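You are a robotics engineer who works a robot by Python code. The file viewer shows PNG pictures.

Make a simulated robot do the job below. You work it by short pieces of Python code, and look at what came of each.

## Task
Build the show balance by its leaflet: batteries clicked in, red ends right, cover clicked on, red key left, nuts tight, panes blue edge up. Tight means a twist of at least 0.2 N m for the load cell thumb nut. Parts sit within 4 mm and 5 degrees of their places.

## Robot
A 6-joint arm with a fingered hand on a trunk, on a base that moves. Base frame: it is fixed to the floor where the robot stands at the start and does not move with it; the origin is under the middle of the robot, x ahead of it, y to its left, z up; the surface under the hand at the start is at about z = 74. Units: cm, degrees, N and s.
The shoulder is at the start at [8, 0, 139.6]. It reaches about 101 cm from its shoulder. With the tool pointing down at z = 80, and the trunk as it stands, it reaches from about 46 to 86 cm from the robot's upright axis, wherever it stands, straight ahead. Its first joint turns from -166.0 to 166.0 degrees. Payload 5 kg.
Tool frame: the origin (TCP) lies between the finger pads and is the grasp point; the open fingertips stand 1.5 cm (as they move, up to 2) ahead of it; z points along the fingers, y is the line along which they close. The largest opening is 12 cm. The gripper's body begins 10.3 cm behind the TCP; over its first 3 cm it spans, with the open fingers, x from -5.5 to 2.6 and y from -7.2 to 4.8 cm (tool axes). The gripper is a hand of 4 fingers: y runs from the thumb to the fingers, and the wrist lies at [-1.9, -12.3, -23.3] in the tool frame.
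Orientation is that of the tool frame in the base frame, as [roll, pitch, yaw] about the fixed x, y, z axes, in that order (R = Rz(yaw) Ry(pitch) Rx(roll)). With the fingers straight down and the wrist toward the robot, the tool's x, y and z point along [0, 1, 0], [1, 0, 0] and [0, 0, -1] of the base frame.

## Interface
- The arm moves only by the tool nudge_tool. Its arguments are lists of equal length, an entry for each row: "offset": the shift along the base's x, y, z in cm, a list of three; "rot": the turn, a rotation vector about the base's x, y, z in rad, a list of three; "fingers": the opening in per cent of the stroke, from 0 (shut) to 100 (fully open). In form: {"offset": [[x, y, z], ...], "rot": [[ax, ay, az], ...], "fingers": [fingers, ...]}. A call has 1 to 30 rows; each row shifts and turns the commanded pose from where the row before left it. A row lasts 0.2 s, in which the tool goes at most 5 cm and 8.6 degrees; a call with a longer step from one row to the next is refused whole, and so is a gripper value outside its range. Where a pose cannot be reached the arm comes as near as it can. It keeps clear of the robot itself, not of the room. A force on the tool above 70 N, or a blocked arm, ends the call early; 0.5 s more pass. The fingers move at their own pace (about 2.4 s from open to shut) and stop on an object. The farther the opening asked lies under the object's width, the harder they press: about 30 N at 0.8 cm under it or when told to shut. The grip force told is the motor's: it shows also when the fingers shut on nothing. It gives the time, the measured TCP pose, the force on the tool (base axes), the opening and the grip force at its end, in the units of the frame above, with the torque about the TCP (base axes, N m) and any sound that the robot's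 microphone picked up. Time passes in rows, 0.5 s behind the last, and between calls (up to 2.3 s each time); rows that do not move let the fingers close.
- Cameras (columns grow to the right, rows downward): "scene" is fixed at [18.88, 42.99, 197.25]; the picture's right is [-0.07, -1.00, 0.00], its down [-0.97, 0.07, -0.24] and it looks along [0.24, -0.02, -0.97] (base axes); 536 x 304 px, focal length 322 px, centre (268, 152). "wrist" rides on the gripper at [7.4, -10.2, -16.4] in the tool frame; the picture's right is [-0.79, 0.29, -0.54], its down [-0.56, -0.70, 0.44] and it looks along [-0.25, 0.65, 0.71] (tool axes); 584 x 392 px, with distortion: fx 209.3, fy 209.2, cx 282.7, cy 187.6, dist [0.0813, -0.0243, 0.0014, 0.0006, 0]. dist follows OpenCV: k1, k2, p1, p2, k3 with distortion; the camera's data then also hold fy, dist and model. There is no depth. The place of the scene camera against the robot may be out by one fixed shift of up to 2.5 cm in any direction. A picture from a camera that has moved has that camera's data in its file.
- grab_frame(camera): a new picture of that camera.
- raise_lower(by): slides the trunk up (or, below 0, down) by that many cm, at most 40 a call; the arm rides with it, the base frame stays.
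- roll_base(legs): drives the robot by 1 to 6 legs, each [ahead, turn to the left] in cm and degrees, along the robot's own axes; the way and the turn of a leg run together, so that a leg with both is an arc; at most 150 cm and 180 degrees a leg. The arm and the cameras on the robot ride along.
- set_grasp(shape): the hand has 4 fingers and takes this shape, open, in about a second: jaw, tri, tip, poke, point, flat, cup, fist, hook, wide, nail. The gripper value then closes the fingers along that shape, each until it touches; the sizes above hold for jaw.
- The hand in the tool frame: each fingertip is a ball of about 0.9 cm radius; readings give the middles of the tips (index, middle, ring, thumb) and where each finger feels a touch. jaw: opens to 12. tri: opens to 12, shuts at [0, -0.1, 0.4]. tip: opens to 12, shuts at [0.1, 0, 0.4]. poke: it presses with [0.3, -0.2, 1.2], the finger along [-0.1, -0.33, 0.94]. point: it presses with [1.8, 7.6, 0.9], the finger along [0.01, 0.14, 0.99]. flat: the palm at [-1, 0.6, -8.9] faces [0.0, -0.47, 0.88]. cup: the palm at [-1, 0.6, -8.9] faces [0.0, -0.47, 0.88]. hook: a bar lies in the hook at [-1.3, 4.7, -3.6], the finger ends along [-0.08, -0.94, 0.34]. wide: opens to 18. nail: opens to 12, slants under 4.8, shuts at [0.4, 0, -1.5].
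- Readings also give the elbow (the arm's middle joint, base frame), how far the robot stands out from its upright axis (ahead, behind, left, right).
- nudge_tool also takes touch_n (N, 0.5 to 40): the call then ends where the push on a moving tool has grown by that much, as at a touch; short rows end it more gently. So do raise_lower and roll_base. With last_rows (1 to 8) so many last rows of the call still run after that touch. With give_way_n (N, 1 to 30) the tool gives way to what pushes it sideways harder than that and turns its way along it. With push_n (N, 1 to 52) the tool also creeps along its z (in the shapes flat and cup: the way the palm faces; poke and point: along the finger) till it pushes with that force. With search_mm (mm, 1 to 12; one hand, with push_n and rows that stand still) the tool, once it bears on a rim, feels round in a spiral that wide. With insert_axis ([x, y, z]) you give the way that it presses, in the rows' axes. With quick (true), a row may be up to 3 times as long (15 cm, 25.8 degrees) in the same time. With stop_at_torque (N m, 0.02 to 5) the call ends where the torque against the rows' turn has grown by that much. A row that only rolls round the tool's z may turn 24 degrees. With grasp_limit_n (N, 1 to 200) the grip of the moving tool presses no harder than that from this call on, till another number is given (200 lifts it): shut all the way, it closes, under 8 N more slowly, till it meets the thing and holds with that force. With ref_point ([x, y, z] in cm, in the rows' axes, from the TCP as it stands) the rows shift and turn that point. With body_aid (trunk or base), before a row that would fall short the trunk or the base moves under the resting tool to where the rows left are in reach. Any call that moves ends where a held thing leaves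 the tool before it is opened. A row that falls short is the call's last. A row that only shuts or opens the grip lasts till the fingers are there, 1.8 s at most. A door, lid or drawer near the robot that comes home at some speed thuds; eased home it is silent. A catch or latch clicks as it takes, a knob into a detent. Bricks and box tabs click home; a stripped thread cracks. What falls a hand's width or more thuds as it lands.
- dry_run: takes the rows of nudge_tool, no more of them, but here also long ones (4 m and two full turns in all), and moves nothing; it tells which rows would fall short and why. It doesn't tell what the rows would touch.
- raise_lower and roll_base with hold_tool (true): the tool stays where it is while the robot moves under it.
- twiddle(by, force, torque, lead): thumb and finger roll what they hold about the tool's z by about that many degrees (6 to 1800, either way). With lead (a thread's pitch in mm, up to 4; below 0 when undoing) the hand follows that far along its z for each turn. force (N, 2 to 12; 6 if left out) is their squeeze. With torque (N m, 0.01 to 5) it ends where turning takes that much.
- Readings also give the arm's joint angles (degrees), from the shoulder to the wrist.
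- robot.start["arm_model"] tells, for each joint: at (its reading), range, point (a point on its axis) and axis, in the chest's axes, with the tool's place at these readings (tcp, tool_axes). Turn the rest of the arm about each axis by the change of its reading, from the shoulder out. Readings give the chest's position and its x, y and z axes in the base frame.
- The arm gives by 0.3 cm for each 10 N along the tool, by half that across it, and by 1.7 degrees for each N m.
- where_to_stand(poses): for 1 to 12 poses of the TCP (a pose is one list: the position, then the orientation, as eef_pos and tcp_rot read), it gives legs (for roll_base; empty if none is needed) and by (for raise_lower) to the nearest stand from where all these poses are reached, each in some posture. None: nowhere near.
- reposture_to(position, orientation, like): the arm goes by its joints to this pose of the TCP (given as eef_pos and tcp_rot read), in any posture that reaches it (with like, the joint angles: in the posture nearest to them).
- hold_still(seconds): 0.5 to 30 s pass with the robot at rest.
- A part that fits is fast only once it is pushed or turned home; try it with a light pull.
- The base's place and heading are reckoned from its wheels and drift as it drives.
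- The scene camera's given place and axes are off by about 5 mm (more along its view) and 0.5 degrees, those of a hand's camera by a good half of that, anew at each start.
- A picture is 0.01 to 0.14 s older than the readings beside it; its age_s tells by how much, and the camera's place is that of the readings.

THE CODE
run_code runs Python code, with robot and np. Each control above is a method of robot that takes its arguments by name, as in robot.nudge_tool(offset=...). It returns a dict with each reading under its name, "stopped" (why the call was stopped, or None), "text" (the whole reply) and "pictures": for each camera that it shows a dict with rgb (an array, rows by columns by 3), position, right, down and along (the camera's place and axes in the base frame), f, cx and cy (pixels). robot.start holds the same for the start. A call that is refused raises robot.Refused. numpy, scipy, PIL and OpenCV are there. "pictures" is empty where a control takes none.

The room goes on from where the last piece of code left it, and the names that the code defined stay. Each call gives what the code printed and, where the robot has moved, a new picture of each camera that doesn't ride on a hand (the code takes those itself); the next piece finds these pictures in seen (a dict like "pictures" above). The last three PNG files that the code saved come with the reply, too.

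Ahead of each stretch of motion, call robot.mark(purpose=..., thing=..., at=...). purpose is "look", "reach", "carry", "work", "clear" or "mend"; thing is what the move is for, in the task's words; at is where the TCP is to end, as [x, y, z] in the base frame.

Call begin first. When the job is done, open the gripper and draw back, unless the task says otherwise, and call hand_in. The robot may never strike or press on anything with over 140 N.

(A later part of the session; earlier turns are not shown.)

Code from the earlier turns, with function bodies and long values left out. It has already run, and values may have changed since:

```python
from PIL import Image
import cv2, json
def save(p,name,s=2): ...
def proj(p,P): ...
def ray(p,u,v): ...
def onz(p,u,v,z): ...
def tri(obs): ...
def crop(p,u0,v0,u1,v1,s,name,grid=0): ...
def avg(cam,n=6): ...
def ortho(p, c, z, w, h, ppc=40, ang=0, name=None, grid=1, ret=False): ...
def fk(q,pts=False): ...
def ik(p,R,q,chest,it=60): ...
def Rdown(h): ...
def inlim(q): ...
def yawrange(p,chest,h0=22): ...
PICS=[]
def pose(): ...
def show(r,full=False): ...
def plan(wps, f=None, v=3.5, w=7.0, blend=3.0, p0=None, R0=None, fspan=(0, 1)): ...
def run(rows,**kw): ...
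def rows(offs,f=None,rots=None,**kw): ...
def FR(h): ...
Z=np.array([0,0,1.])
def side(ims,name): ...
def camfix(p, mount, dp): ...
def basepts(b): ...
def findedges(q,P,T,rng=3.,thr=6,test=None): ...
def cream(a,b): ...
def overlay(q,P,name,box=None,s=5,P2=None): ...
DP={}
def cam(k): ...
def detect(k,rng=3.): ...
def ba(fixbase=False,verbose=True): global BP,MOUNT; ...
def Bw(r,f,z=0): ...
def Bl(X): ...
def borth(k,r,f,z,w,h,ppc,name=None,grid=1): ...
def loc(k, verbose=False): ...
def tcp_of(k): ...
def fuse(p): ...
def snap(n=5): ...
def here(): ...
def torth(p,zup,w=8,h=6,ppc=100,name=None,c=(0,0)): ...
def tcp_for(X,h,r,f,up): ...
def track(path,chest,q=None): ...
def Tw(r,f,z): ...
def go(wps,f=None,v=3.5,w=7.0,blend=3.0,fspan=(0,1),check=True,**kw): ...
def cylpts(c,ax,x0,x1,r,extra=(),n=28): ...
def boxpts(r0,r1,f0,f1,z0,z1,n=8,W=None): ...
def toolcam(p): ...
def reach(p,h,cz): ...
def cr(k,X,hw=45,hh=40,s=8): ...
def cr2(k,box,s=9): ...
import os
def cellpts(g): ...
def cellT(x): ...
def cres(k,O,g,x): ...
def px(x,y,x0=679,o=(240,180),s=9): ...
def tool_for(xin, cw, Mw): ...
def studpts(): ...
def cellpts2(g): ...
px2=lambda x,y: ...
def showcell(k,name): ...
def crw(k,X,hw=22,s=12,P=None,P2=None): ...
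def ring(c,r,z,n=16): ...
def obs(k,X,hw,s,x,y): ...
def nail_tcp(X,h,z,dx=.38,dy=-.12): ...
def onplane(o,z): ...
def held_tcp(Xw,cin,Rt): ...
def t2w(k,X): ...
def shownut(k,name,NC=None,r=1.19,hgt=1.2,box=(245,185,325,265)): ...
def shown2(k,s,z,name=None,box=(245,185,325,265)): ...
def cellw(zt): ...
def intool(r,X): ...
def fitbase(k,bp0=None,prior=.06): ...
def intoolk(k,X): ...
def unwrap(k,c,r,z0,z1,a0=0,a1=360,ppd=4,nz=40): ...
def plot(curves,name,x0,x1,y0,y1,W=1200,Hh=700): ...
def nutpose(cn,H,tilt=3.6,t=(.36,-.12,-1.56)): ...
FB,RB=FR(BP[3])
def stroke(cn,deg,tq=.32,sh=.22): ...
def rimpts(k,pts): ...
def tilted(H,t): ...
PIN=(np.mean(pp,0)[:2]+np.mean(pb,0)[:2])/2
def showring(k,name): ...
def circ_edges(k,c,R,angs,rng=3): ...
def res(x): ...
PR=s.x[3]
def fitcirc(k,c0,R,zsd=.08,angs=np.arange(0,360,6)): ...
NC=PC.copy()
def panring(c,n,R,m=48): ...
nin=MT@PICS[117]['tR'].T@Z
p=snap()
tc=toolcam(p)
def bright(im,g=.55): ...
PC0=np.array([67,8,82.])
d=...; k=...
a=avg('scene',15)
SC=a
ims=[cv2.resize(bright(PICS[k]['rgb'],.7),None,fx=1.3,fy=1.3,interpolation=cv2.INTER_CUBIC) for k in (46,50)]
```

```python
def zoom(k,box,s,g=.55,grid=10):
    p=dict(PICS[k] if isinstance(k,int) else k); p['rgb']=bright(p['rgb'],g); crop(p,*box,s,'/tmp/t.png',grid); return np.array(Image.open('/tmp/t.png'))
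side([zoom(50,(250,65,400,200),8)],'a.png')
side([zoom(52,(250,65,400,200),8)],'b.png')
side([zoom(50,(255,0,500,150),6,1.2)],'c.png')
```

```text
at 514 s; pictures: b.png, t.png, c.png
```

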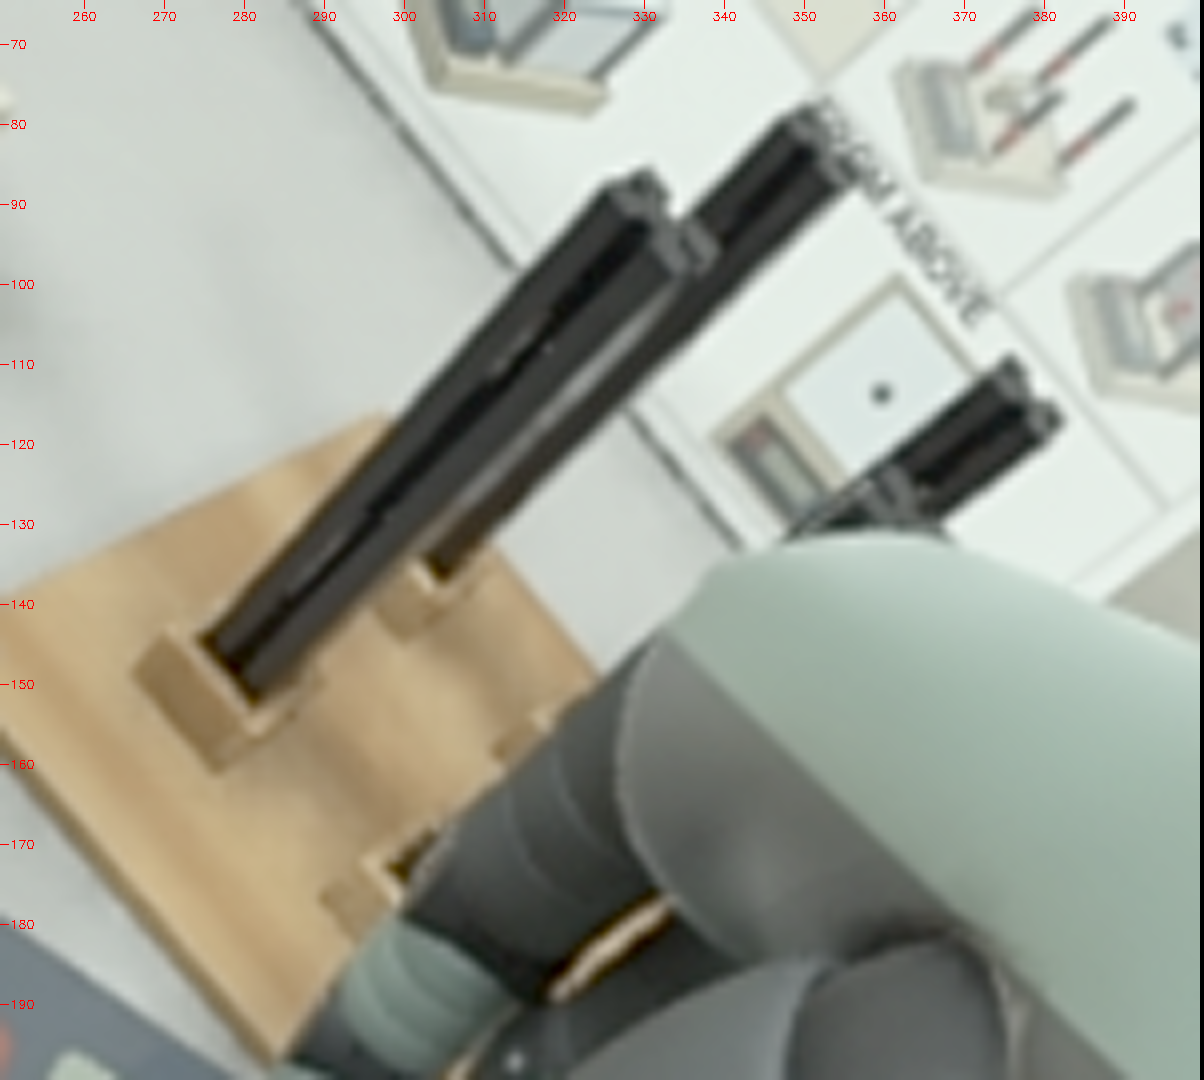

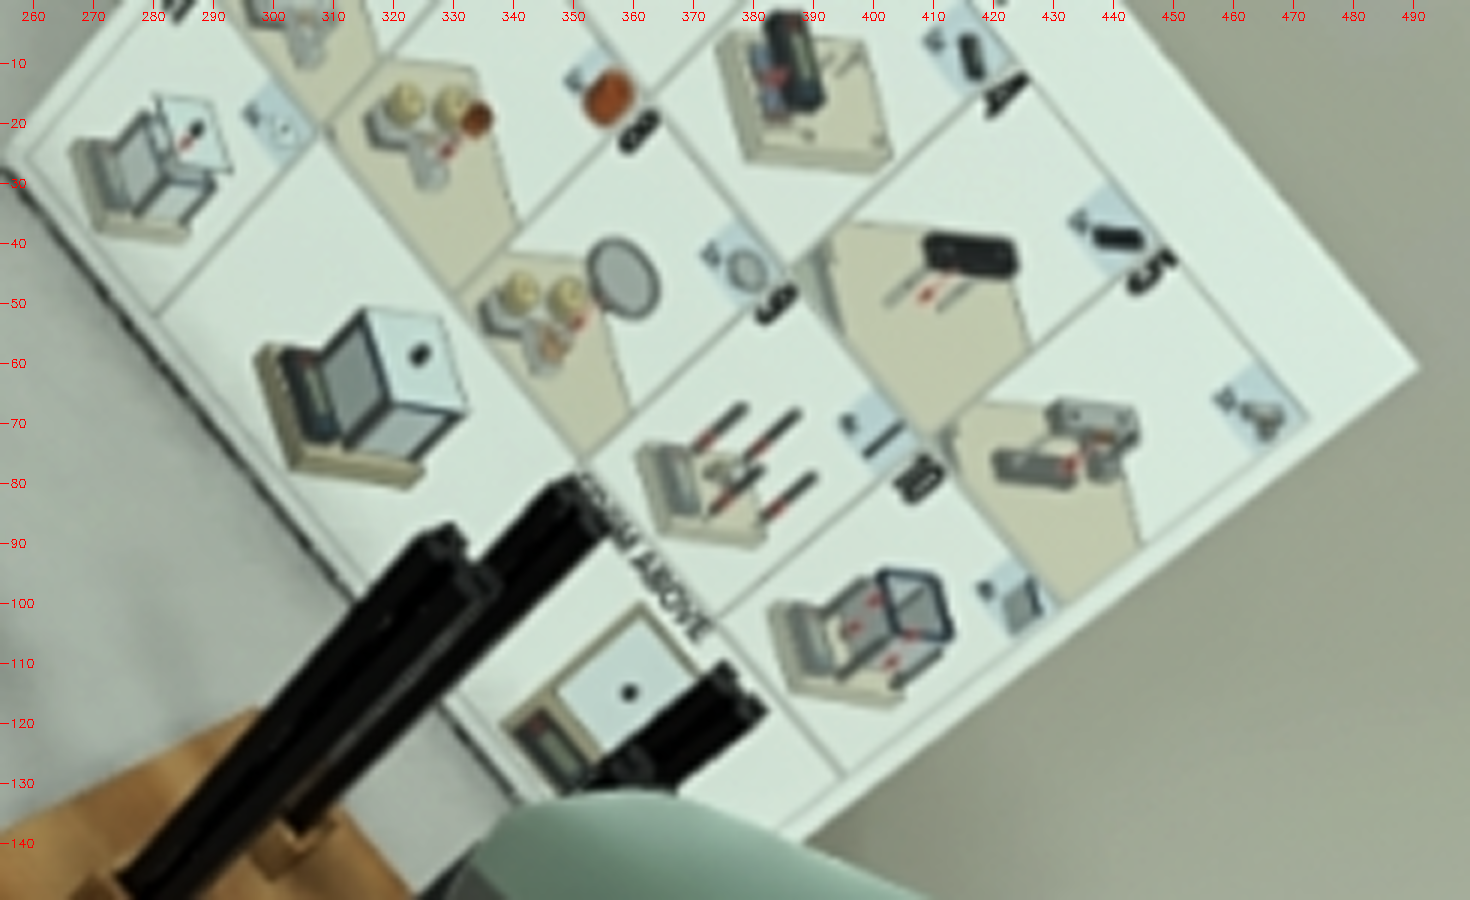

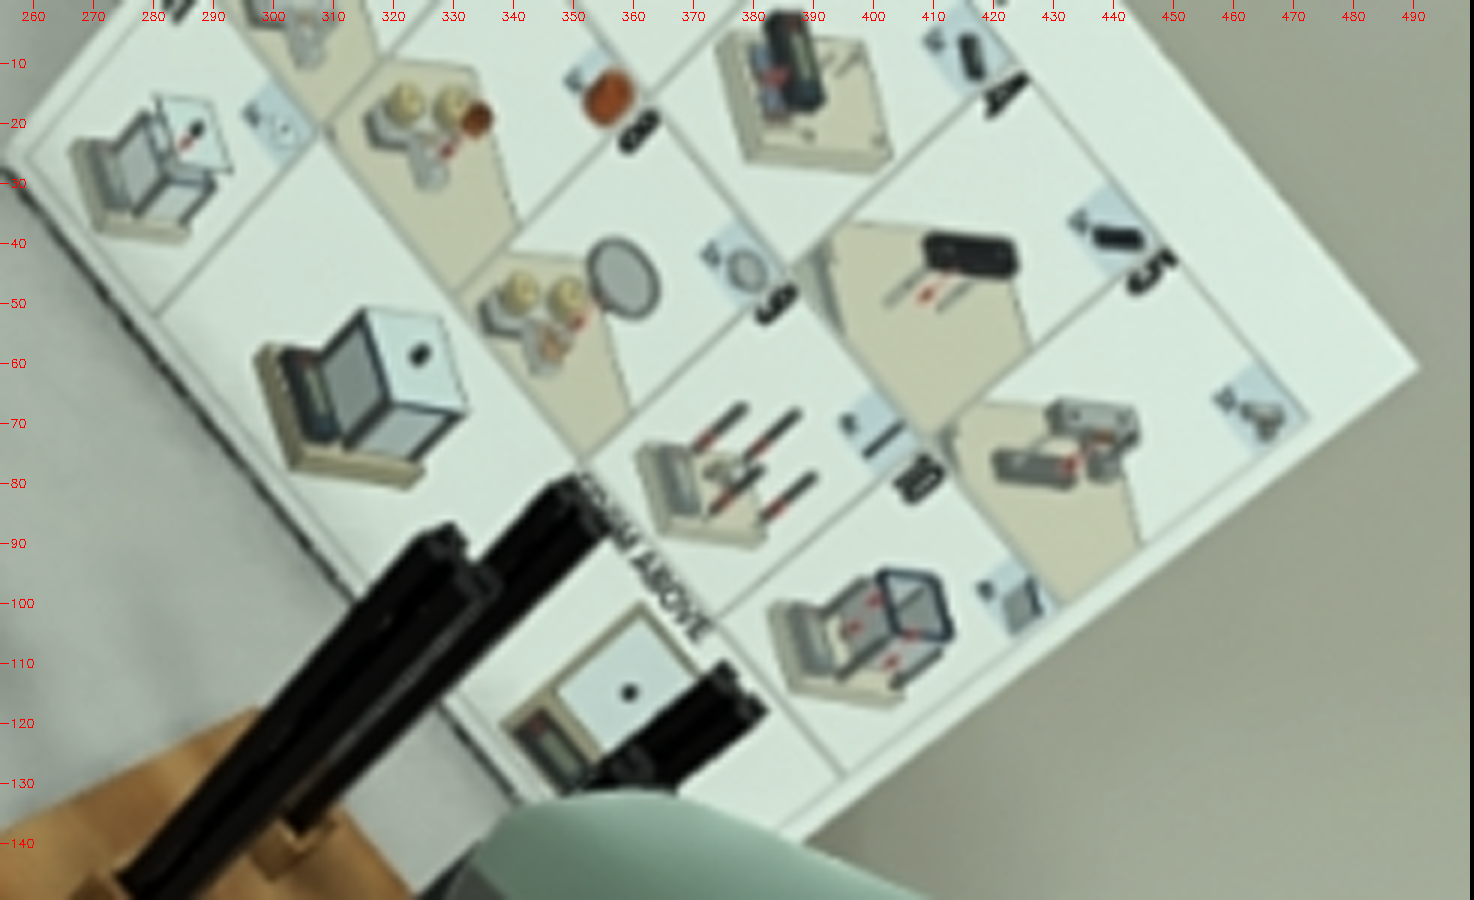

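```python
os.remove('/tmp/t.png') if os.path.exists('/tmp/t.png') else None
def zoom(k,box,s,g=.55,grid=10):
    p=dict(PICS[k] if isinstance(k,int) else k); p['rgb']=bright(p['rgb'],g); crop(p,*box,s,'/tmp/t.png',grid); im=np.array(Image.open('/tmp/t.png')); os.remove('/tmp/t.png'); return im
for k in (46,50,52): 
    if k not in DP: loc(k)
ims=[]
for k in (119,110,46,52):
    q=dict(cam(k)); q['rgb']=bright(q['rgb'],.7); ims.append(ortho(q,(68,10),76.3,18,18,38,17,None,2))
Image.fromarray(np.vstack([np.hstack(ims[:2]),np.hstack(ims[2:])])).save('a.png')
```

```text
loc 52 [-0.055 -0.012  0.014  0.001  0.02   0.004] 52 rms 0.29
at 514 s; pictures: a.png
```

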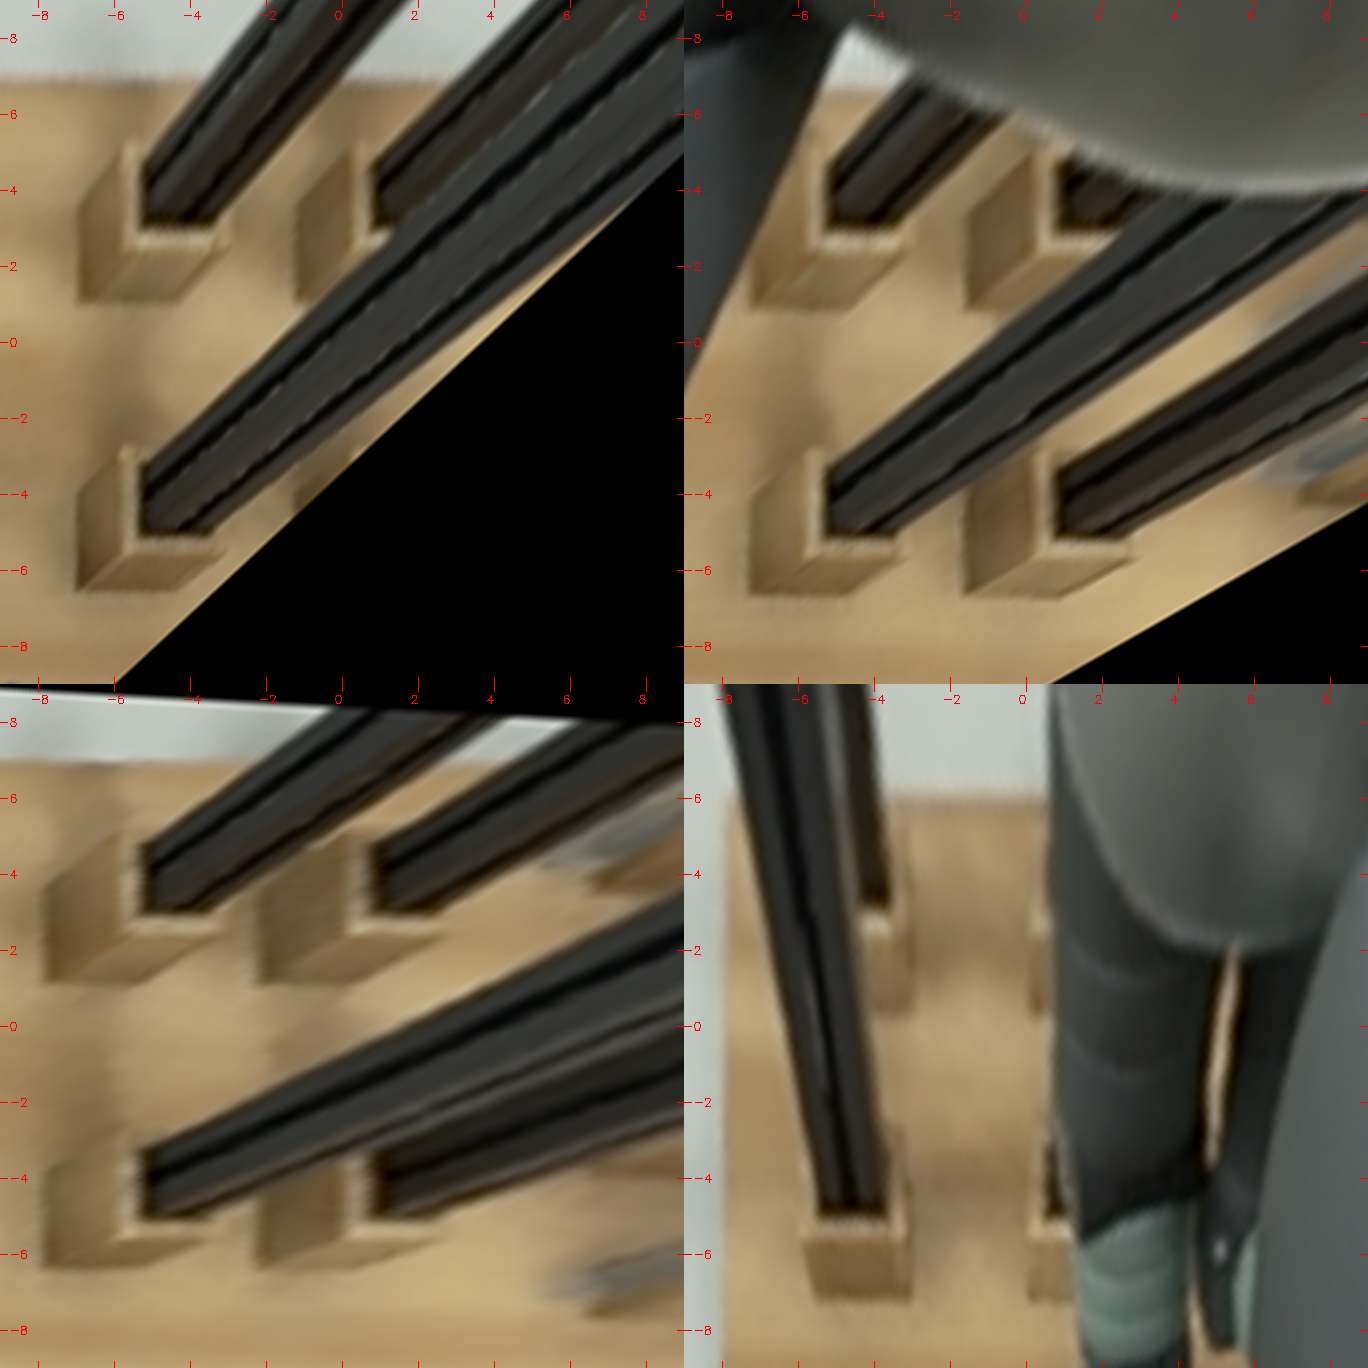

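```python
RK=np.array([68,10,74.82,17.0])
def Kw(r,f,z=0): F,R=FR(RK[3]); return RK[:3]+r*R+f*F+z*Z
def Kl(X): F,R=FR(RK[3]); d=np.array(X)-RK[:3]; return np.array([d@R,d@F,d[2]])
POST=[(-4.53,-4.17),(1.47,-4.17),(-4.53,3.83),(1.47,3.83)]
def sq(c,w,h,n=3):
    F,R=FR(h); t=np.linspace(-1,1,n,endpoint=False)*w/2
    return np.array([c+a*R+b*F for s in t for a,b in ((s,-w/2),(w/2,s),(-s,w/2),(-w/2,-s))])
def postpts(L,w=1.7):
    return np.vstack([sq(Kw(r,f,z),w,RK[3],2) for r,f in POST for z in (L,1.55)])
def ov(k,P,box,s,g=.6,P2=None):
    q=dict(cam(k) if isinstance(k,int) else k); q['rgb']=bright(q['rgb'],g); return overlay(q,P,None,box=box,s=s,P2=P2)
q=cam(52); 
for u,v in ((332,92),(353,83),(377.5,114)):
    d=ray(q,u,v); 
    for f in (-4.17,3.83):
        F,R=FR(17); t=(Kw(0,f)-q['position'])@F/(d@F); print(u,v,Kl(q['position']+t*d).round(2))
side([ov(52,postpts(12.1),(262,70,392,185),9)],'a.png'); side([ov(119,postpts(12.1),(350,295,490,392),9)],'b.png')
```

```text
332 92 [-4.55 -4.17 13.08]
332 92 [-5.78  3.83 10.07]
353 83 [-3.5  -4.17 15.44]
353 83 [-4.42  3.83 13.13]
377.5 114 [ 1.01 -4.17 15.39]
377.5 114 [ 1.42  3.83 13.06]
at 514 s; pictures: a.png, b.png
```

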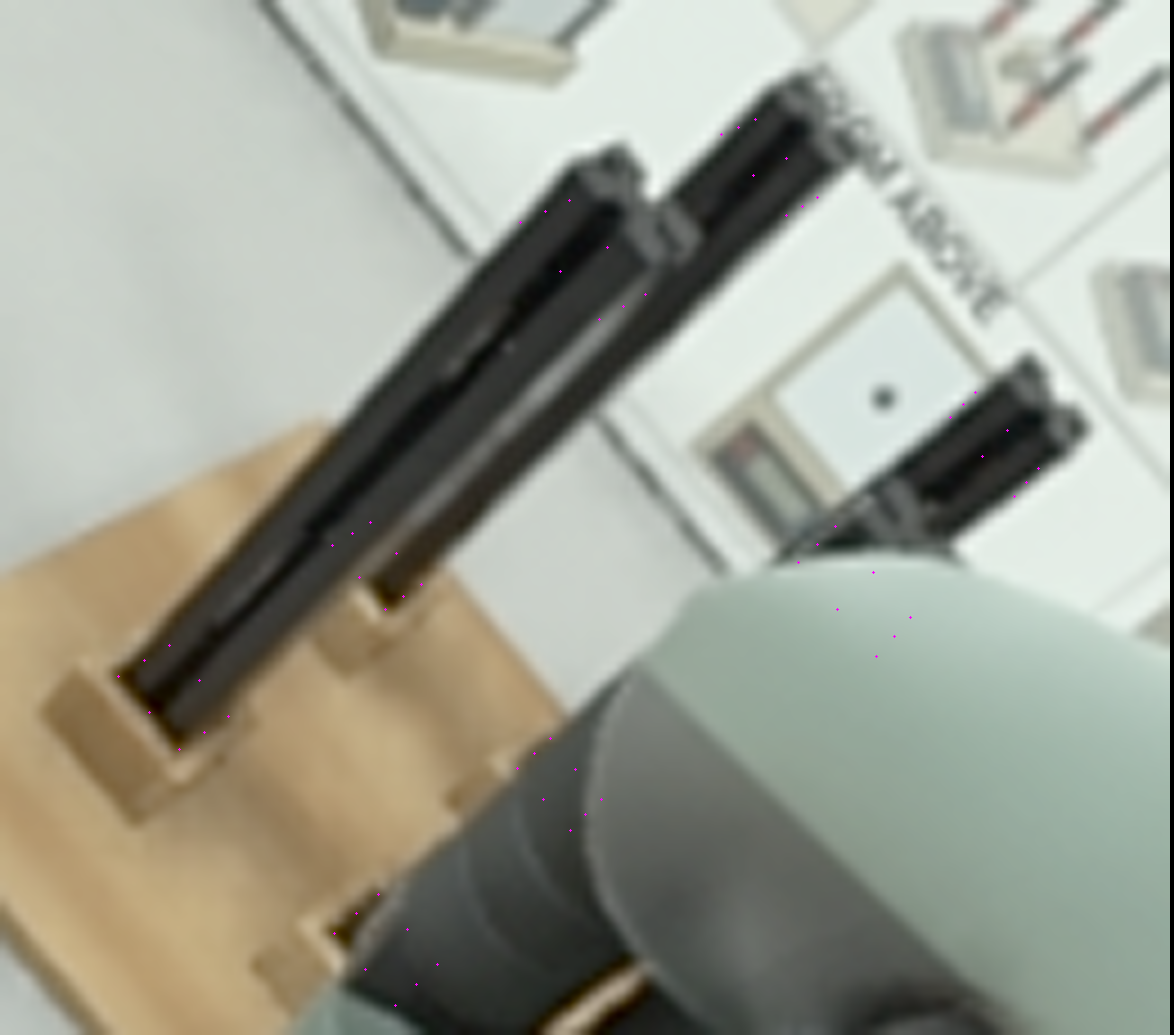

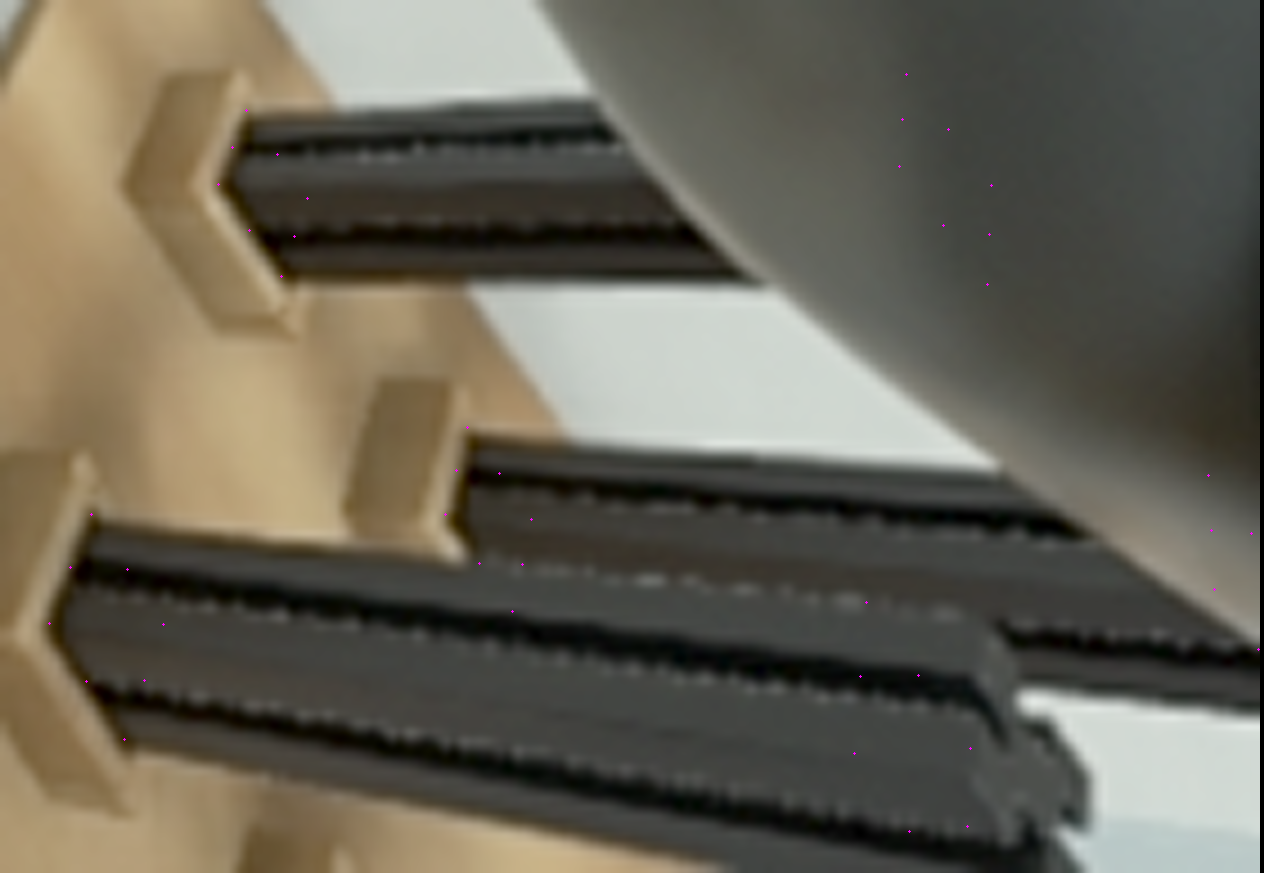

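```python
sc=SC
# scene camera offset from the posts' tops
def sp(x,y): return (305+x/12-.5,45+y/12-.5)
tops=[(430,640),(615,572),(325,412),(505,345)]
Xs=np.array([onplane((sc,*sp(*t)),87.9) for t in tops]); off=np.mean([Kw(r,f,13.08) for r,f in POST],0)-Xs.mean(0); print('off',off,[Kl(x+off).round(2) for x in Xs])
sc2=dict(sc,position=np.array(sc['position'])+off)
for z in (10,10.5,11,11.5):
    print(z,[Kl(onplane((sc2,*sp(*t)),74.82+z)).round(2)[:2].tolist() for t in [(637,272),(1022,125),(697,372),(1083,232),(752,492),(1142,355),(805,598),(1195,450)]])
side([ov(46,np.array([Kw(r,-6.8,z) for r in (6,7,8) for z in (0,1.5,9,10,11)]),(225,0,320,80),12,.8)],'a.png')
q=dict(cam(110)); q['rgb']=bright(q['rgb'],.8); side([zoom(111,(420,340,560,392),10,.8)],'b.png')
print([ (k,proj(cam(k),Kw(12,-3,6)).round()) for k in (0,1,7,14,17,50,53,69)])
```

```text
off [-1.949 -0.182 -0.   ] [array([-4.64, -4.24, 13.08]), array([ 1.55, -4.22, 13.08]), array([-4.58,  3.85, 13.08]), array([ 1.55,  3.93, 13.08])]
10 [[7.91, 5.98], [21.76, 6.3], [8.22, 2.1], [21.9, 2.15], [8.08, -2.29], [21.72, -2.43], [8.09, -6.16], [21.81, -5.99]]
10.5 [[7.67, 5.78], [21.46, 6.1], [7.98, 1.92], [21.6, 1.96], [7.84, -2.46], [21.42, -2.59], [7.85, -6.31], [21.5, -6.14]]
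11 [[7.43, 5.58], [21.16, 5.9], [7.73, 1.73], [21.29, 1.78], [7.6, -2.62], [21.12, -2.76], [7.61, -6.46], [21.2, -6.29]]
11.5 [[7.19, 5.38], [20.86, 5.69], [7.49, 1.55], [20.99, 1.59], [7.36, -2.78], [20.81, -2.92], [7.37, -6.6], [20.9, -6.44]]
[(0, array([394., 254.])), (1, array([394., 254.])), (7, array([445., 273.])), (14, array([446., 230.])), (17, array([434., 234.])), (50, array([371., 211.])), (53, array([461., 265.])), (69, array([503., 283.]))]
at 514 s; pictures: a.png, b.png
```

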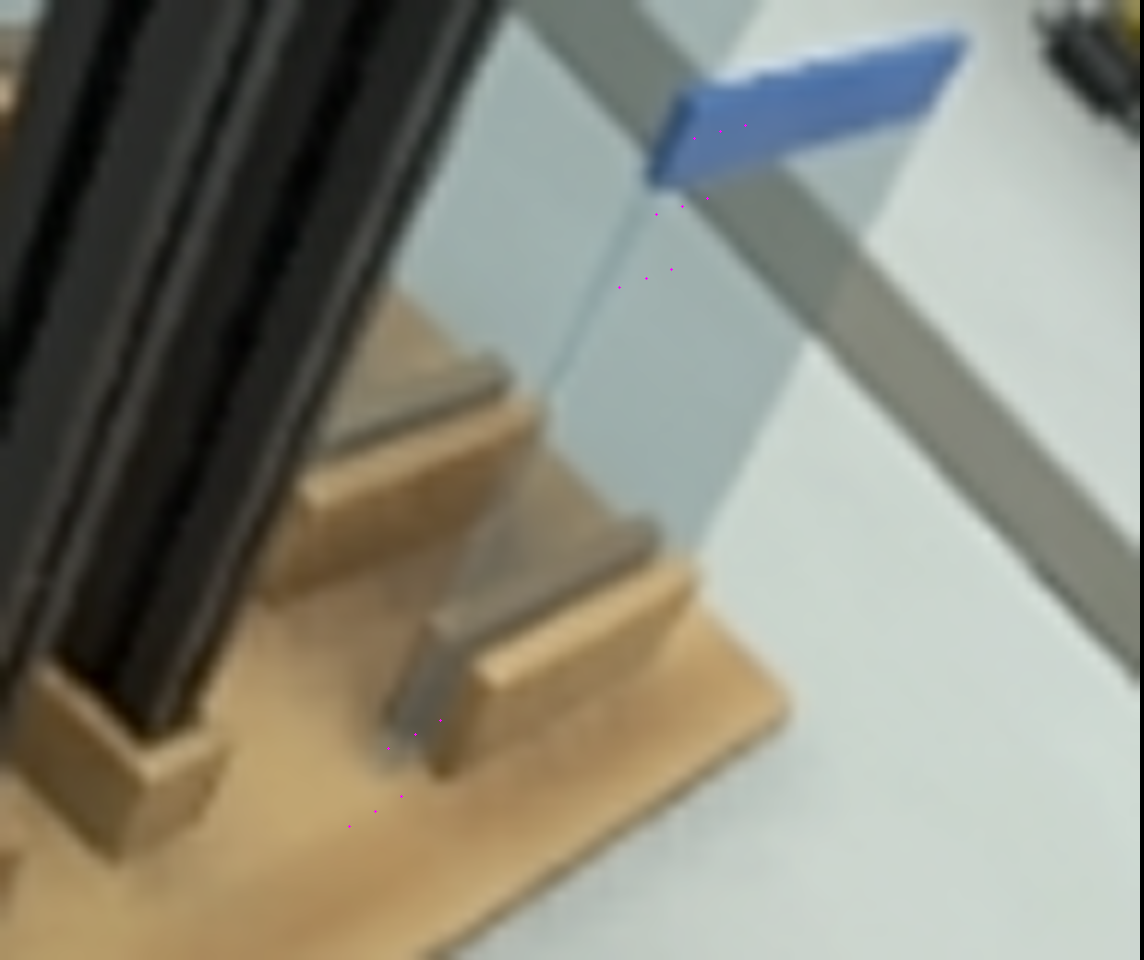

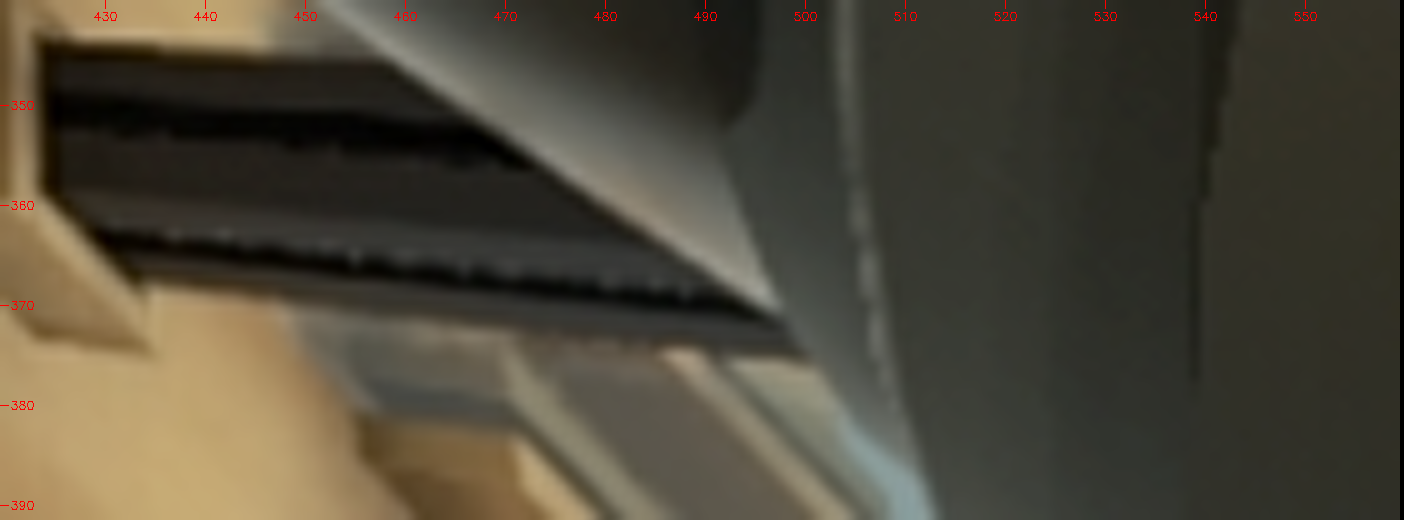

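```python
tests=[('post rack',Kw(1.47,3.83,11.3),17),('post rack up',Kw(-4.53,-4.17,17),17),('pane far',Kw(14.2,5.7,10.3),17),('pane near',Kw(14.2,-6.4,10.3),17),('pane near up',Kw(14.2,-6.4,26),17),
 ('hole nl up',Bw(-7,-7,14),23),('hole nr up',Bw(7,-7,14),23),('hole fl',Bw(-7,7,9),23),
 ('pane front up',Bw(0,-7,22.5),23),('pane back up',Bw(0,7,22.5),23),('pane left up',Bw(-7,0,22.5),113),('pane right up',Bw(7,0,22.5),113),('pane left up-',Bw(-7,0,22.5),-67),('pane right up-',Bw(7,0,22.5),-67),('pane left dn',Bw(-7,0,10),113),('pane left dn-',Bw(-7,0,10),-67),('pane right dn-',Bw(7,0,10),-67),('lid',Bw(0,0,15),23)]
for nm,X,h in tests: print('%-15s'%nm,[reach(X,h,cz)[:3] for cz in (140,144,147,150,153)])
```

```text
post rack       [(83, -70, 0.0), (77, -63, 0.0), (72, -58, 0.0), (66, -53, 0.0), (60, -47, 0.0)]
post rack up    [(107, -84, 0.0), (103, -77, 0.0), (99, -73, 0.0), (95, -68, 0.0), (91, -63, 0.0)]
pane far        [(66, -65, 0.0), (59, -58, 0.0), (53, -53, 0.0), (45, -46, 0.0), (33, -39, 0.0)]
pane near       [(92, -75, 0.0), (87, -69, 0.0), (82, -65, 0.0), (77, -60, 0.0), (71, -55, 0.0)]
pane near up    [(108, -98, 0.0), (105, -93, 0.0), (102, -88, 0.0), (99, -84, 0.0), (96, -79, 0.0)]
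hole nl up      [(121, -90, 0.0), (116, -83, 0.0), (113, -78, 0.0), (109, -74, 0.0), (104, -69, 0.0)]
hole nr up      [(127, -88, 0.0), (122, -80, 0.0), (118, -75, 0.0), (114, -70, 0.0), (110, -65, 0.0)]
hole fl         [(93, -75, 0.0), (87, -69, 0.0), (83, -64, 0.0), (78, -59, 0.0), (72, -54, 0.0)]
pane front up   [(133, -104, 0.0), (130, -97, 0.0), (127, -91, 0.0), (123, -86, 0.0), (120, -81, 0.0)]
pane back up    [(109, -95, 0.0), (106, -89, 0.0), (104, -85, 0.0), (100, -80, 0.0), (97, -76, 0.0)]
pane left up    [(96, -114, 0.0), (92, -110, 0.0), (90, -107, 0.0), (87, -103, 0.0), (83, -100, 0.0)]
pane right up   [(95, -122, 0.0), (92, -118, 0.0), (89, -115, 0.0), (86, -112, 0.0), (83, -108, 0.0)]
pane left up-   [(85, -133, 0.0), (82, -129, 0.0), (79, -126, 0.0), (75, -123, 0.0), (71, -119, 0.0)]
pane right up-  [(99, -130, 0.0), (96, -126, 0.0), (93, -123, 0.0), (90, -119, 0.0), (86, -116, 0.0)]
pane left dn    [(84, -100, 0.0), (78, -95, 0.0), (74, -91, 0.0), (68, -87, 0.0), (62, -83, 0.0)]
pane left dn-   [(72, -120, 0.0), (66, -114, 0.0), (61, -110, 0.0), (54, -105, 0.0), (46, -100, 0.0)]
pane right dn-  [(87, -116, 0.0), (82, -112, 0.0), (77, -108, 0.0), (72, -104, 0.0), (66, -99, 0.0)]
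lid             [(115, -88, 0.0), (111, -81, 0.0), (107, -77, 0.0), (104, -72, 0.0), (99, -67, 0.0)]
at 514 s; pictures: none, as the robot has not moved
```

```python
robot.mark(purpose='clear',thing='pan',at=(here()[0]+[0,0,9.5]).tolist())
r=rows([[0,0,0]],f=60)
r=show(robot.raise_lower(by=9.5))
p=snap(); k=len(PICS)-1; loc(k)
c=Bw(*PIN,5.15)
side([ov(k,np.vstack([ring(c,PR,c[2],40)]),(215,215,300,300),9,.9,ring(c,PR,c[2]-.45,40))],'a.png')
H=17.; Rt=Rdown(H); top=Kw(*POST[2],13.08)
T=top-Rt@np.array([.12,-.1,-1.45])
robot.mark(purpose='reach',thing='post',at=T.tolist())
r=go([(T+[0,0,5.5],Rt),(T+[0,0,4.0],Rt)],f=27,v=3.5,w=7,blend=1.5,fspan=(0,.9))
p=snap(); k2=len(PICS)-1
side([ov(k2,postpts(13.08,1.75),(200,180,340,392),5,.6)],'b.png'); save(p,'c.png',2)
```

```text
t515.7 pos [50.84, 30.96, 83.3] h 45.2 z [0.016, 0.016, -1.0] F [-0.4, -0.2, -0.8] M [-0.02, -0.02, -0.02] w 7.16 gf 0.1 stop: None
    mean force: [0.08, 0.07, 0.08]
    fingertips: [[0.05, 4.47, 0.47], [-1.23, -0.37, -5.71], [-3.3, -0.92, -6.77], [-0.1, -4.62, 0.41]]
    joints allow a turn about the tool's z of: [90.0, -80.0]
t517.5 pos [50.82, 30.93, 92.56] h 45.2 z [0.016, 0.016, -1.0] F [-0.3, 0.2, 0.3] M [-0.01, 0.0, 0.01] w 7.17 gf 0.1 stop: None
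    fingertips: [[0.05, 4.47, 0.47], [-1.13, -0.39, -5.56], [-3.26, -1.0, -6.66], [-0.1, -4.62, 0.41]]
pic 122
loc 122 [ 0.037 -0.133  0.03  -0.041 -0.027  0.013] 70 rms 0.42
t519.9 pos [70.5, 15.43, 90.61] h 16.6 z [-0.003, -0.003, -1.0] F [0.3, 0.1, -0.3] M [0.02, 0.0, -0.02] w 3.29 gf 0.1 stop: None
    fingertips: [[0.1, 2.58, 0.5], [-1.27, -0.56, -5.58], [-3.32, -0.78, -6.49], [-0.02, -2.58, 0.33]]
    joints allow a turn about the tool's z of: [120.0, -100.0]
pic 123
at 520 s; pictures: scene, a.png, b.png, c.png
```

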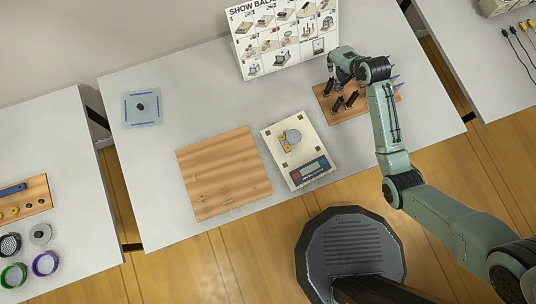

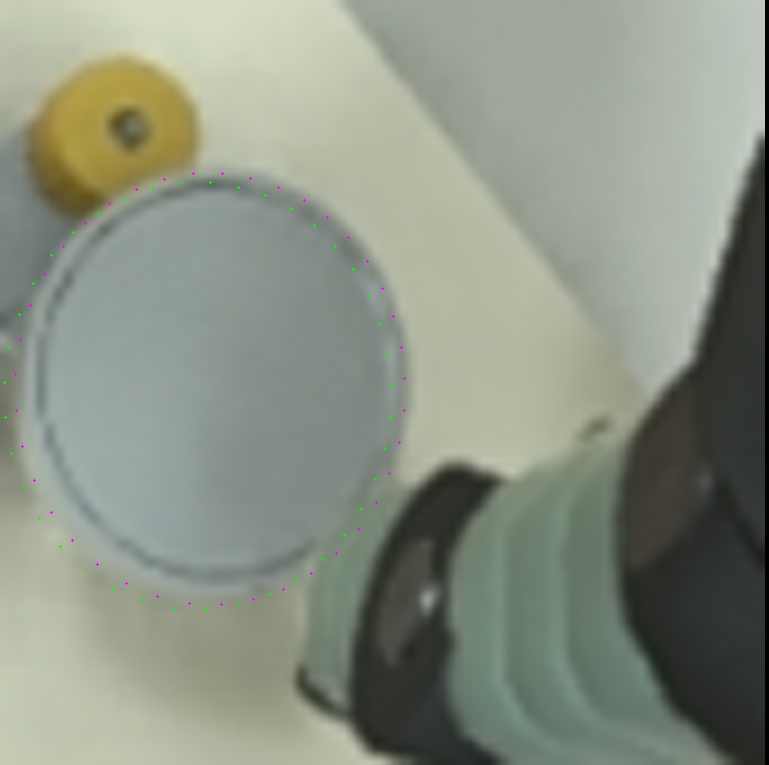

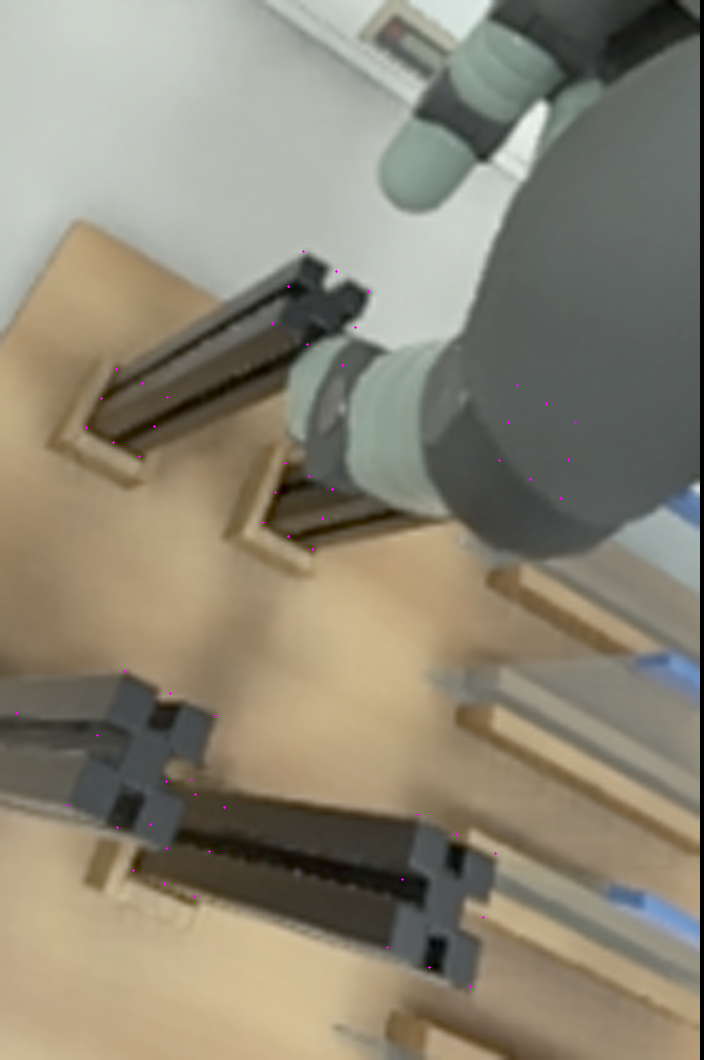

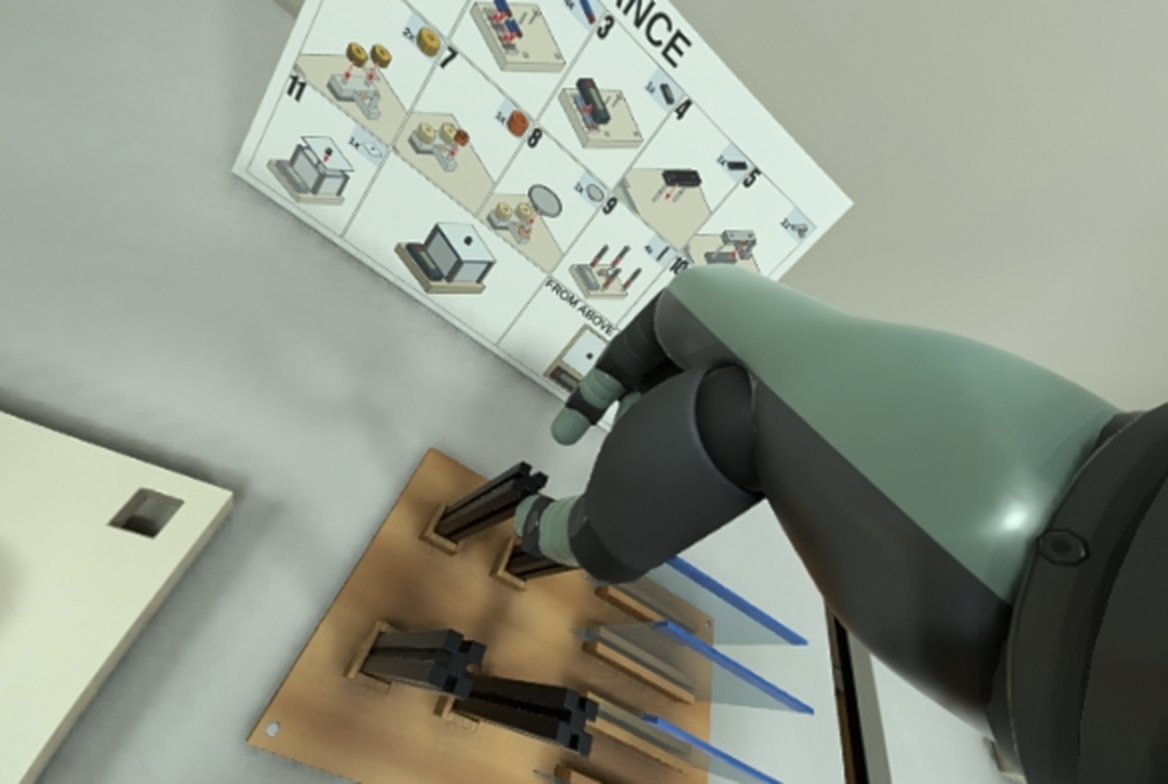

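```python
q=dict(cam(123)); q['rgb']=bright(q['rgb'],.5)
ims=[ortho(q,Kw(*POST[i])[:2],87.9,3.2,3.2,140,17,None,.5) for i in (2,0,1)]
side(ims,'a.png')
q['rgb']=bright(cam(123)['rgb'],.9)
ortho(q,Kw(14,0)[:2],74.82+11.3,18,18,55,17,'b.png',1);
ortho(q,Kw(14,0)[:2],74.82+1.5,18,18,55,17,'c.png',1);
```

```text
at 520 s; pictures: a.png, b.png, c.png
```

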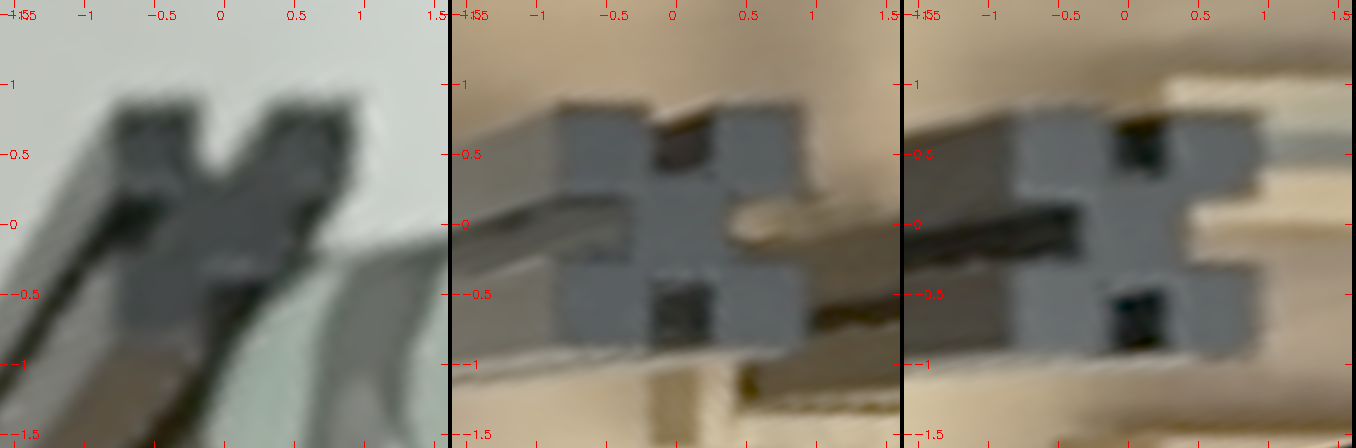

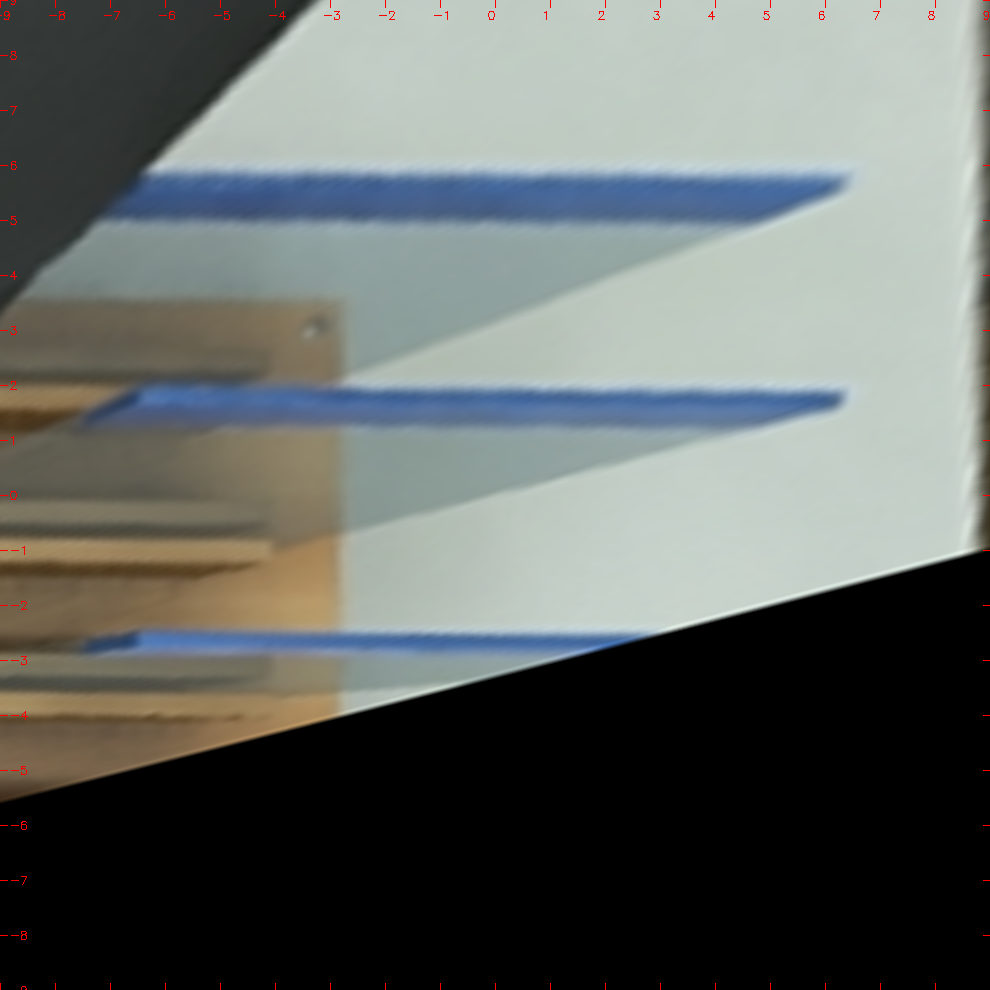

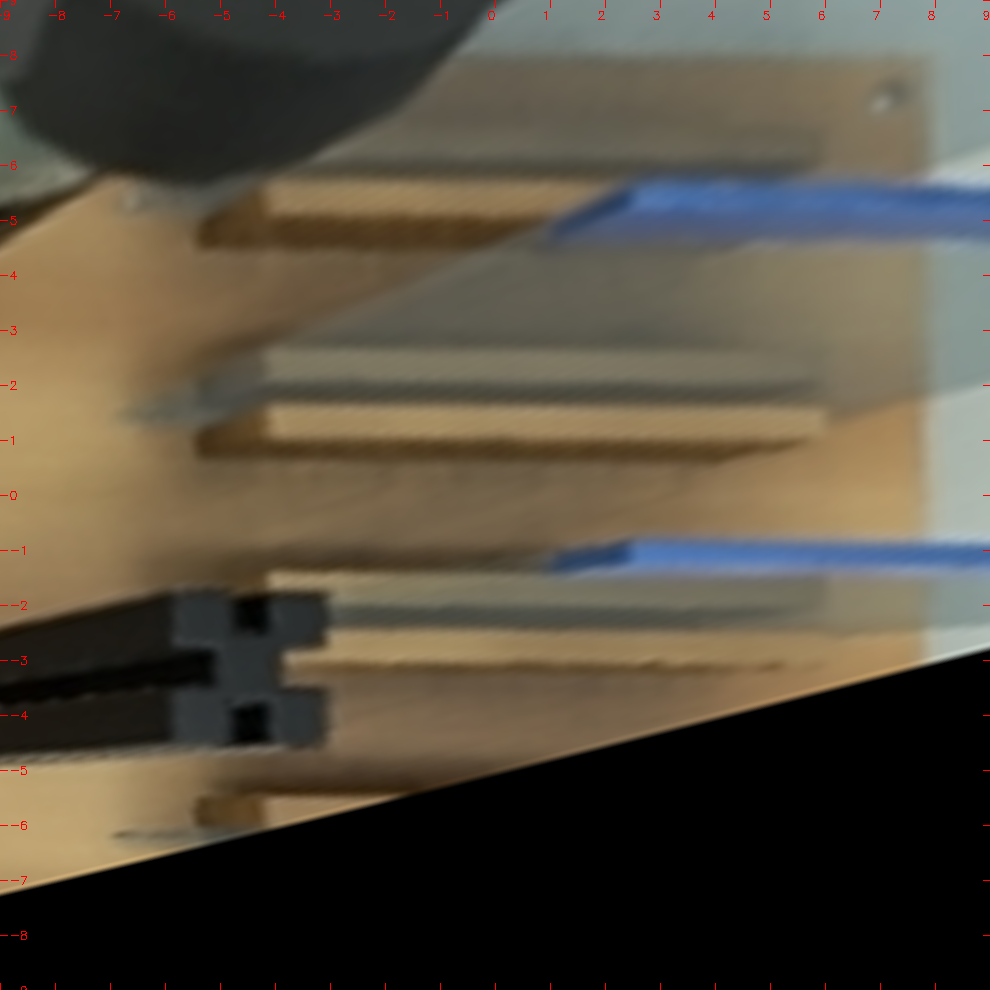

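```python
POST=[(-4.50,-4.19),(1.54,-4.21),(-4.47,3.83),(1.53,3.83)]
def pickpost(i,top=None):
    Rt=Rdown(17.); top=Kw(*POST[i],13.08) if top is None else top
    T=top-Rt@np.array([.12,-.08,-1.4])
    r=go([(T+[0,0,1.8],Rt),(T+[0,0,.4],Rt),(T,Rt)],v=1.3,blend=.5)
    p=snap(); k=len(PICS)-1
    q=dict(toolcam(p)); q['rgb']=bright(q['rgb'],.5); ortho(q,(0,0),1.4,4,4,140,0,'a.png',.5); print(intoolk(k,top))
pickpost(2)
```

```text
t521.3 pos [70.49, 15.32, 86.46] h 17.1 z [-0.004, 0.006, -1.0] F [0.4, -0.1, -0.2] M [0.02, -0.04, 0.01] w 3.29 gf 0.0 stop: None
    fingertips: [[0.1, 2.58, 0.5], [-1.27, -0.56, -5.58], [-3.32, -0.78, -6.49], [-0.02, -2.58, 0.33]]
    joints allow a turn about the tool's z of: [110.0, -90.0]
pic 124
[-0.023 -0.071 -1.444]
at 521 s; pictures: scene, a.png
```

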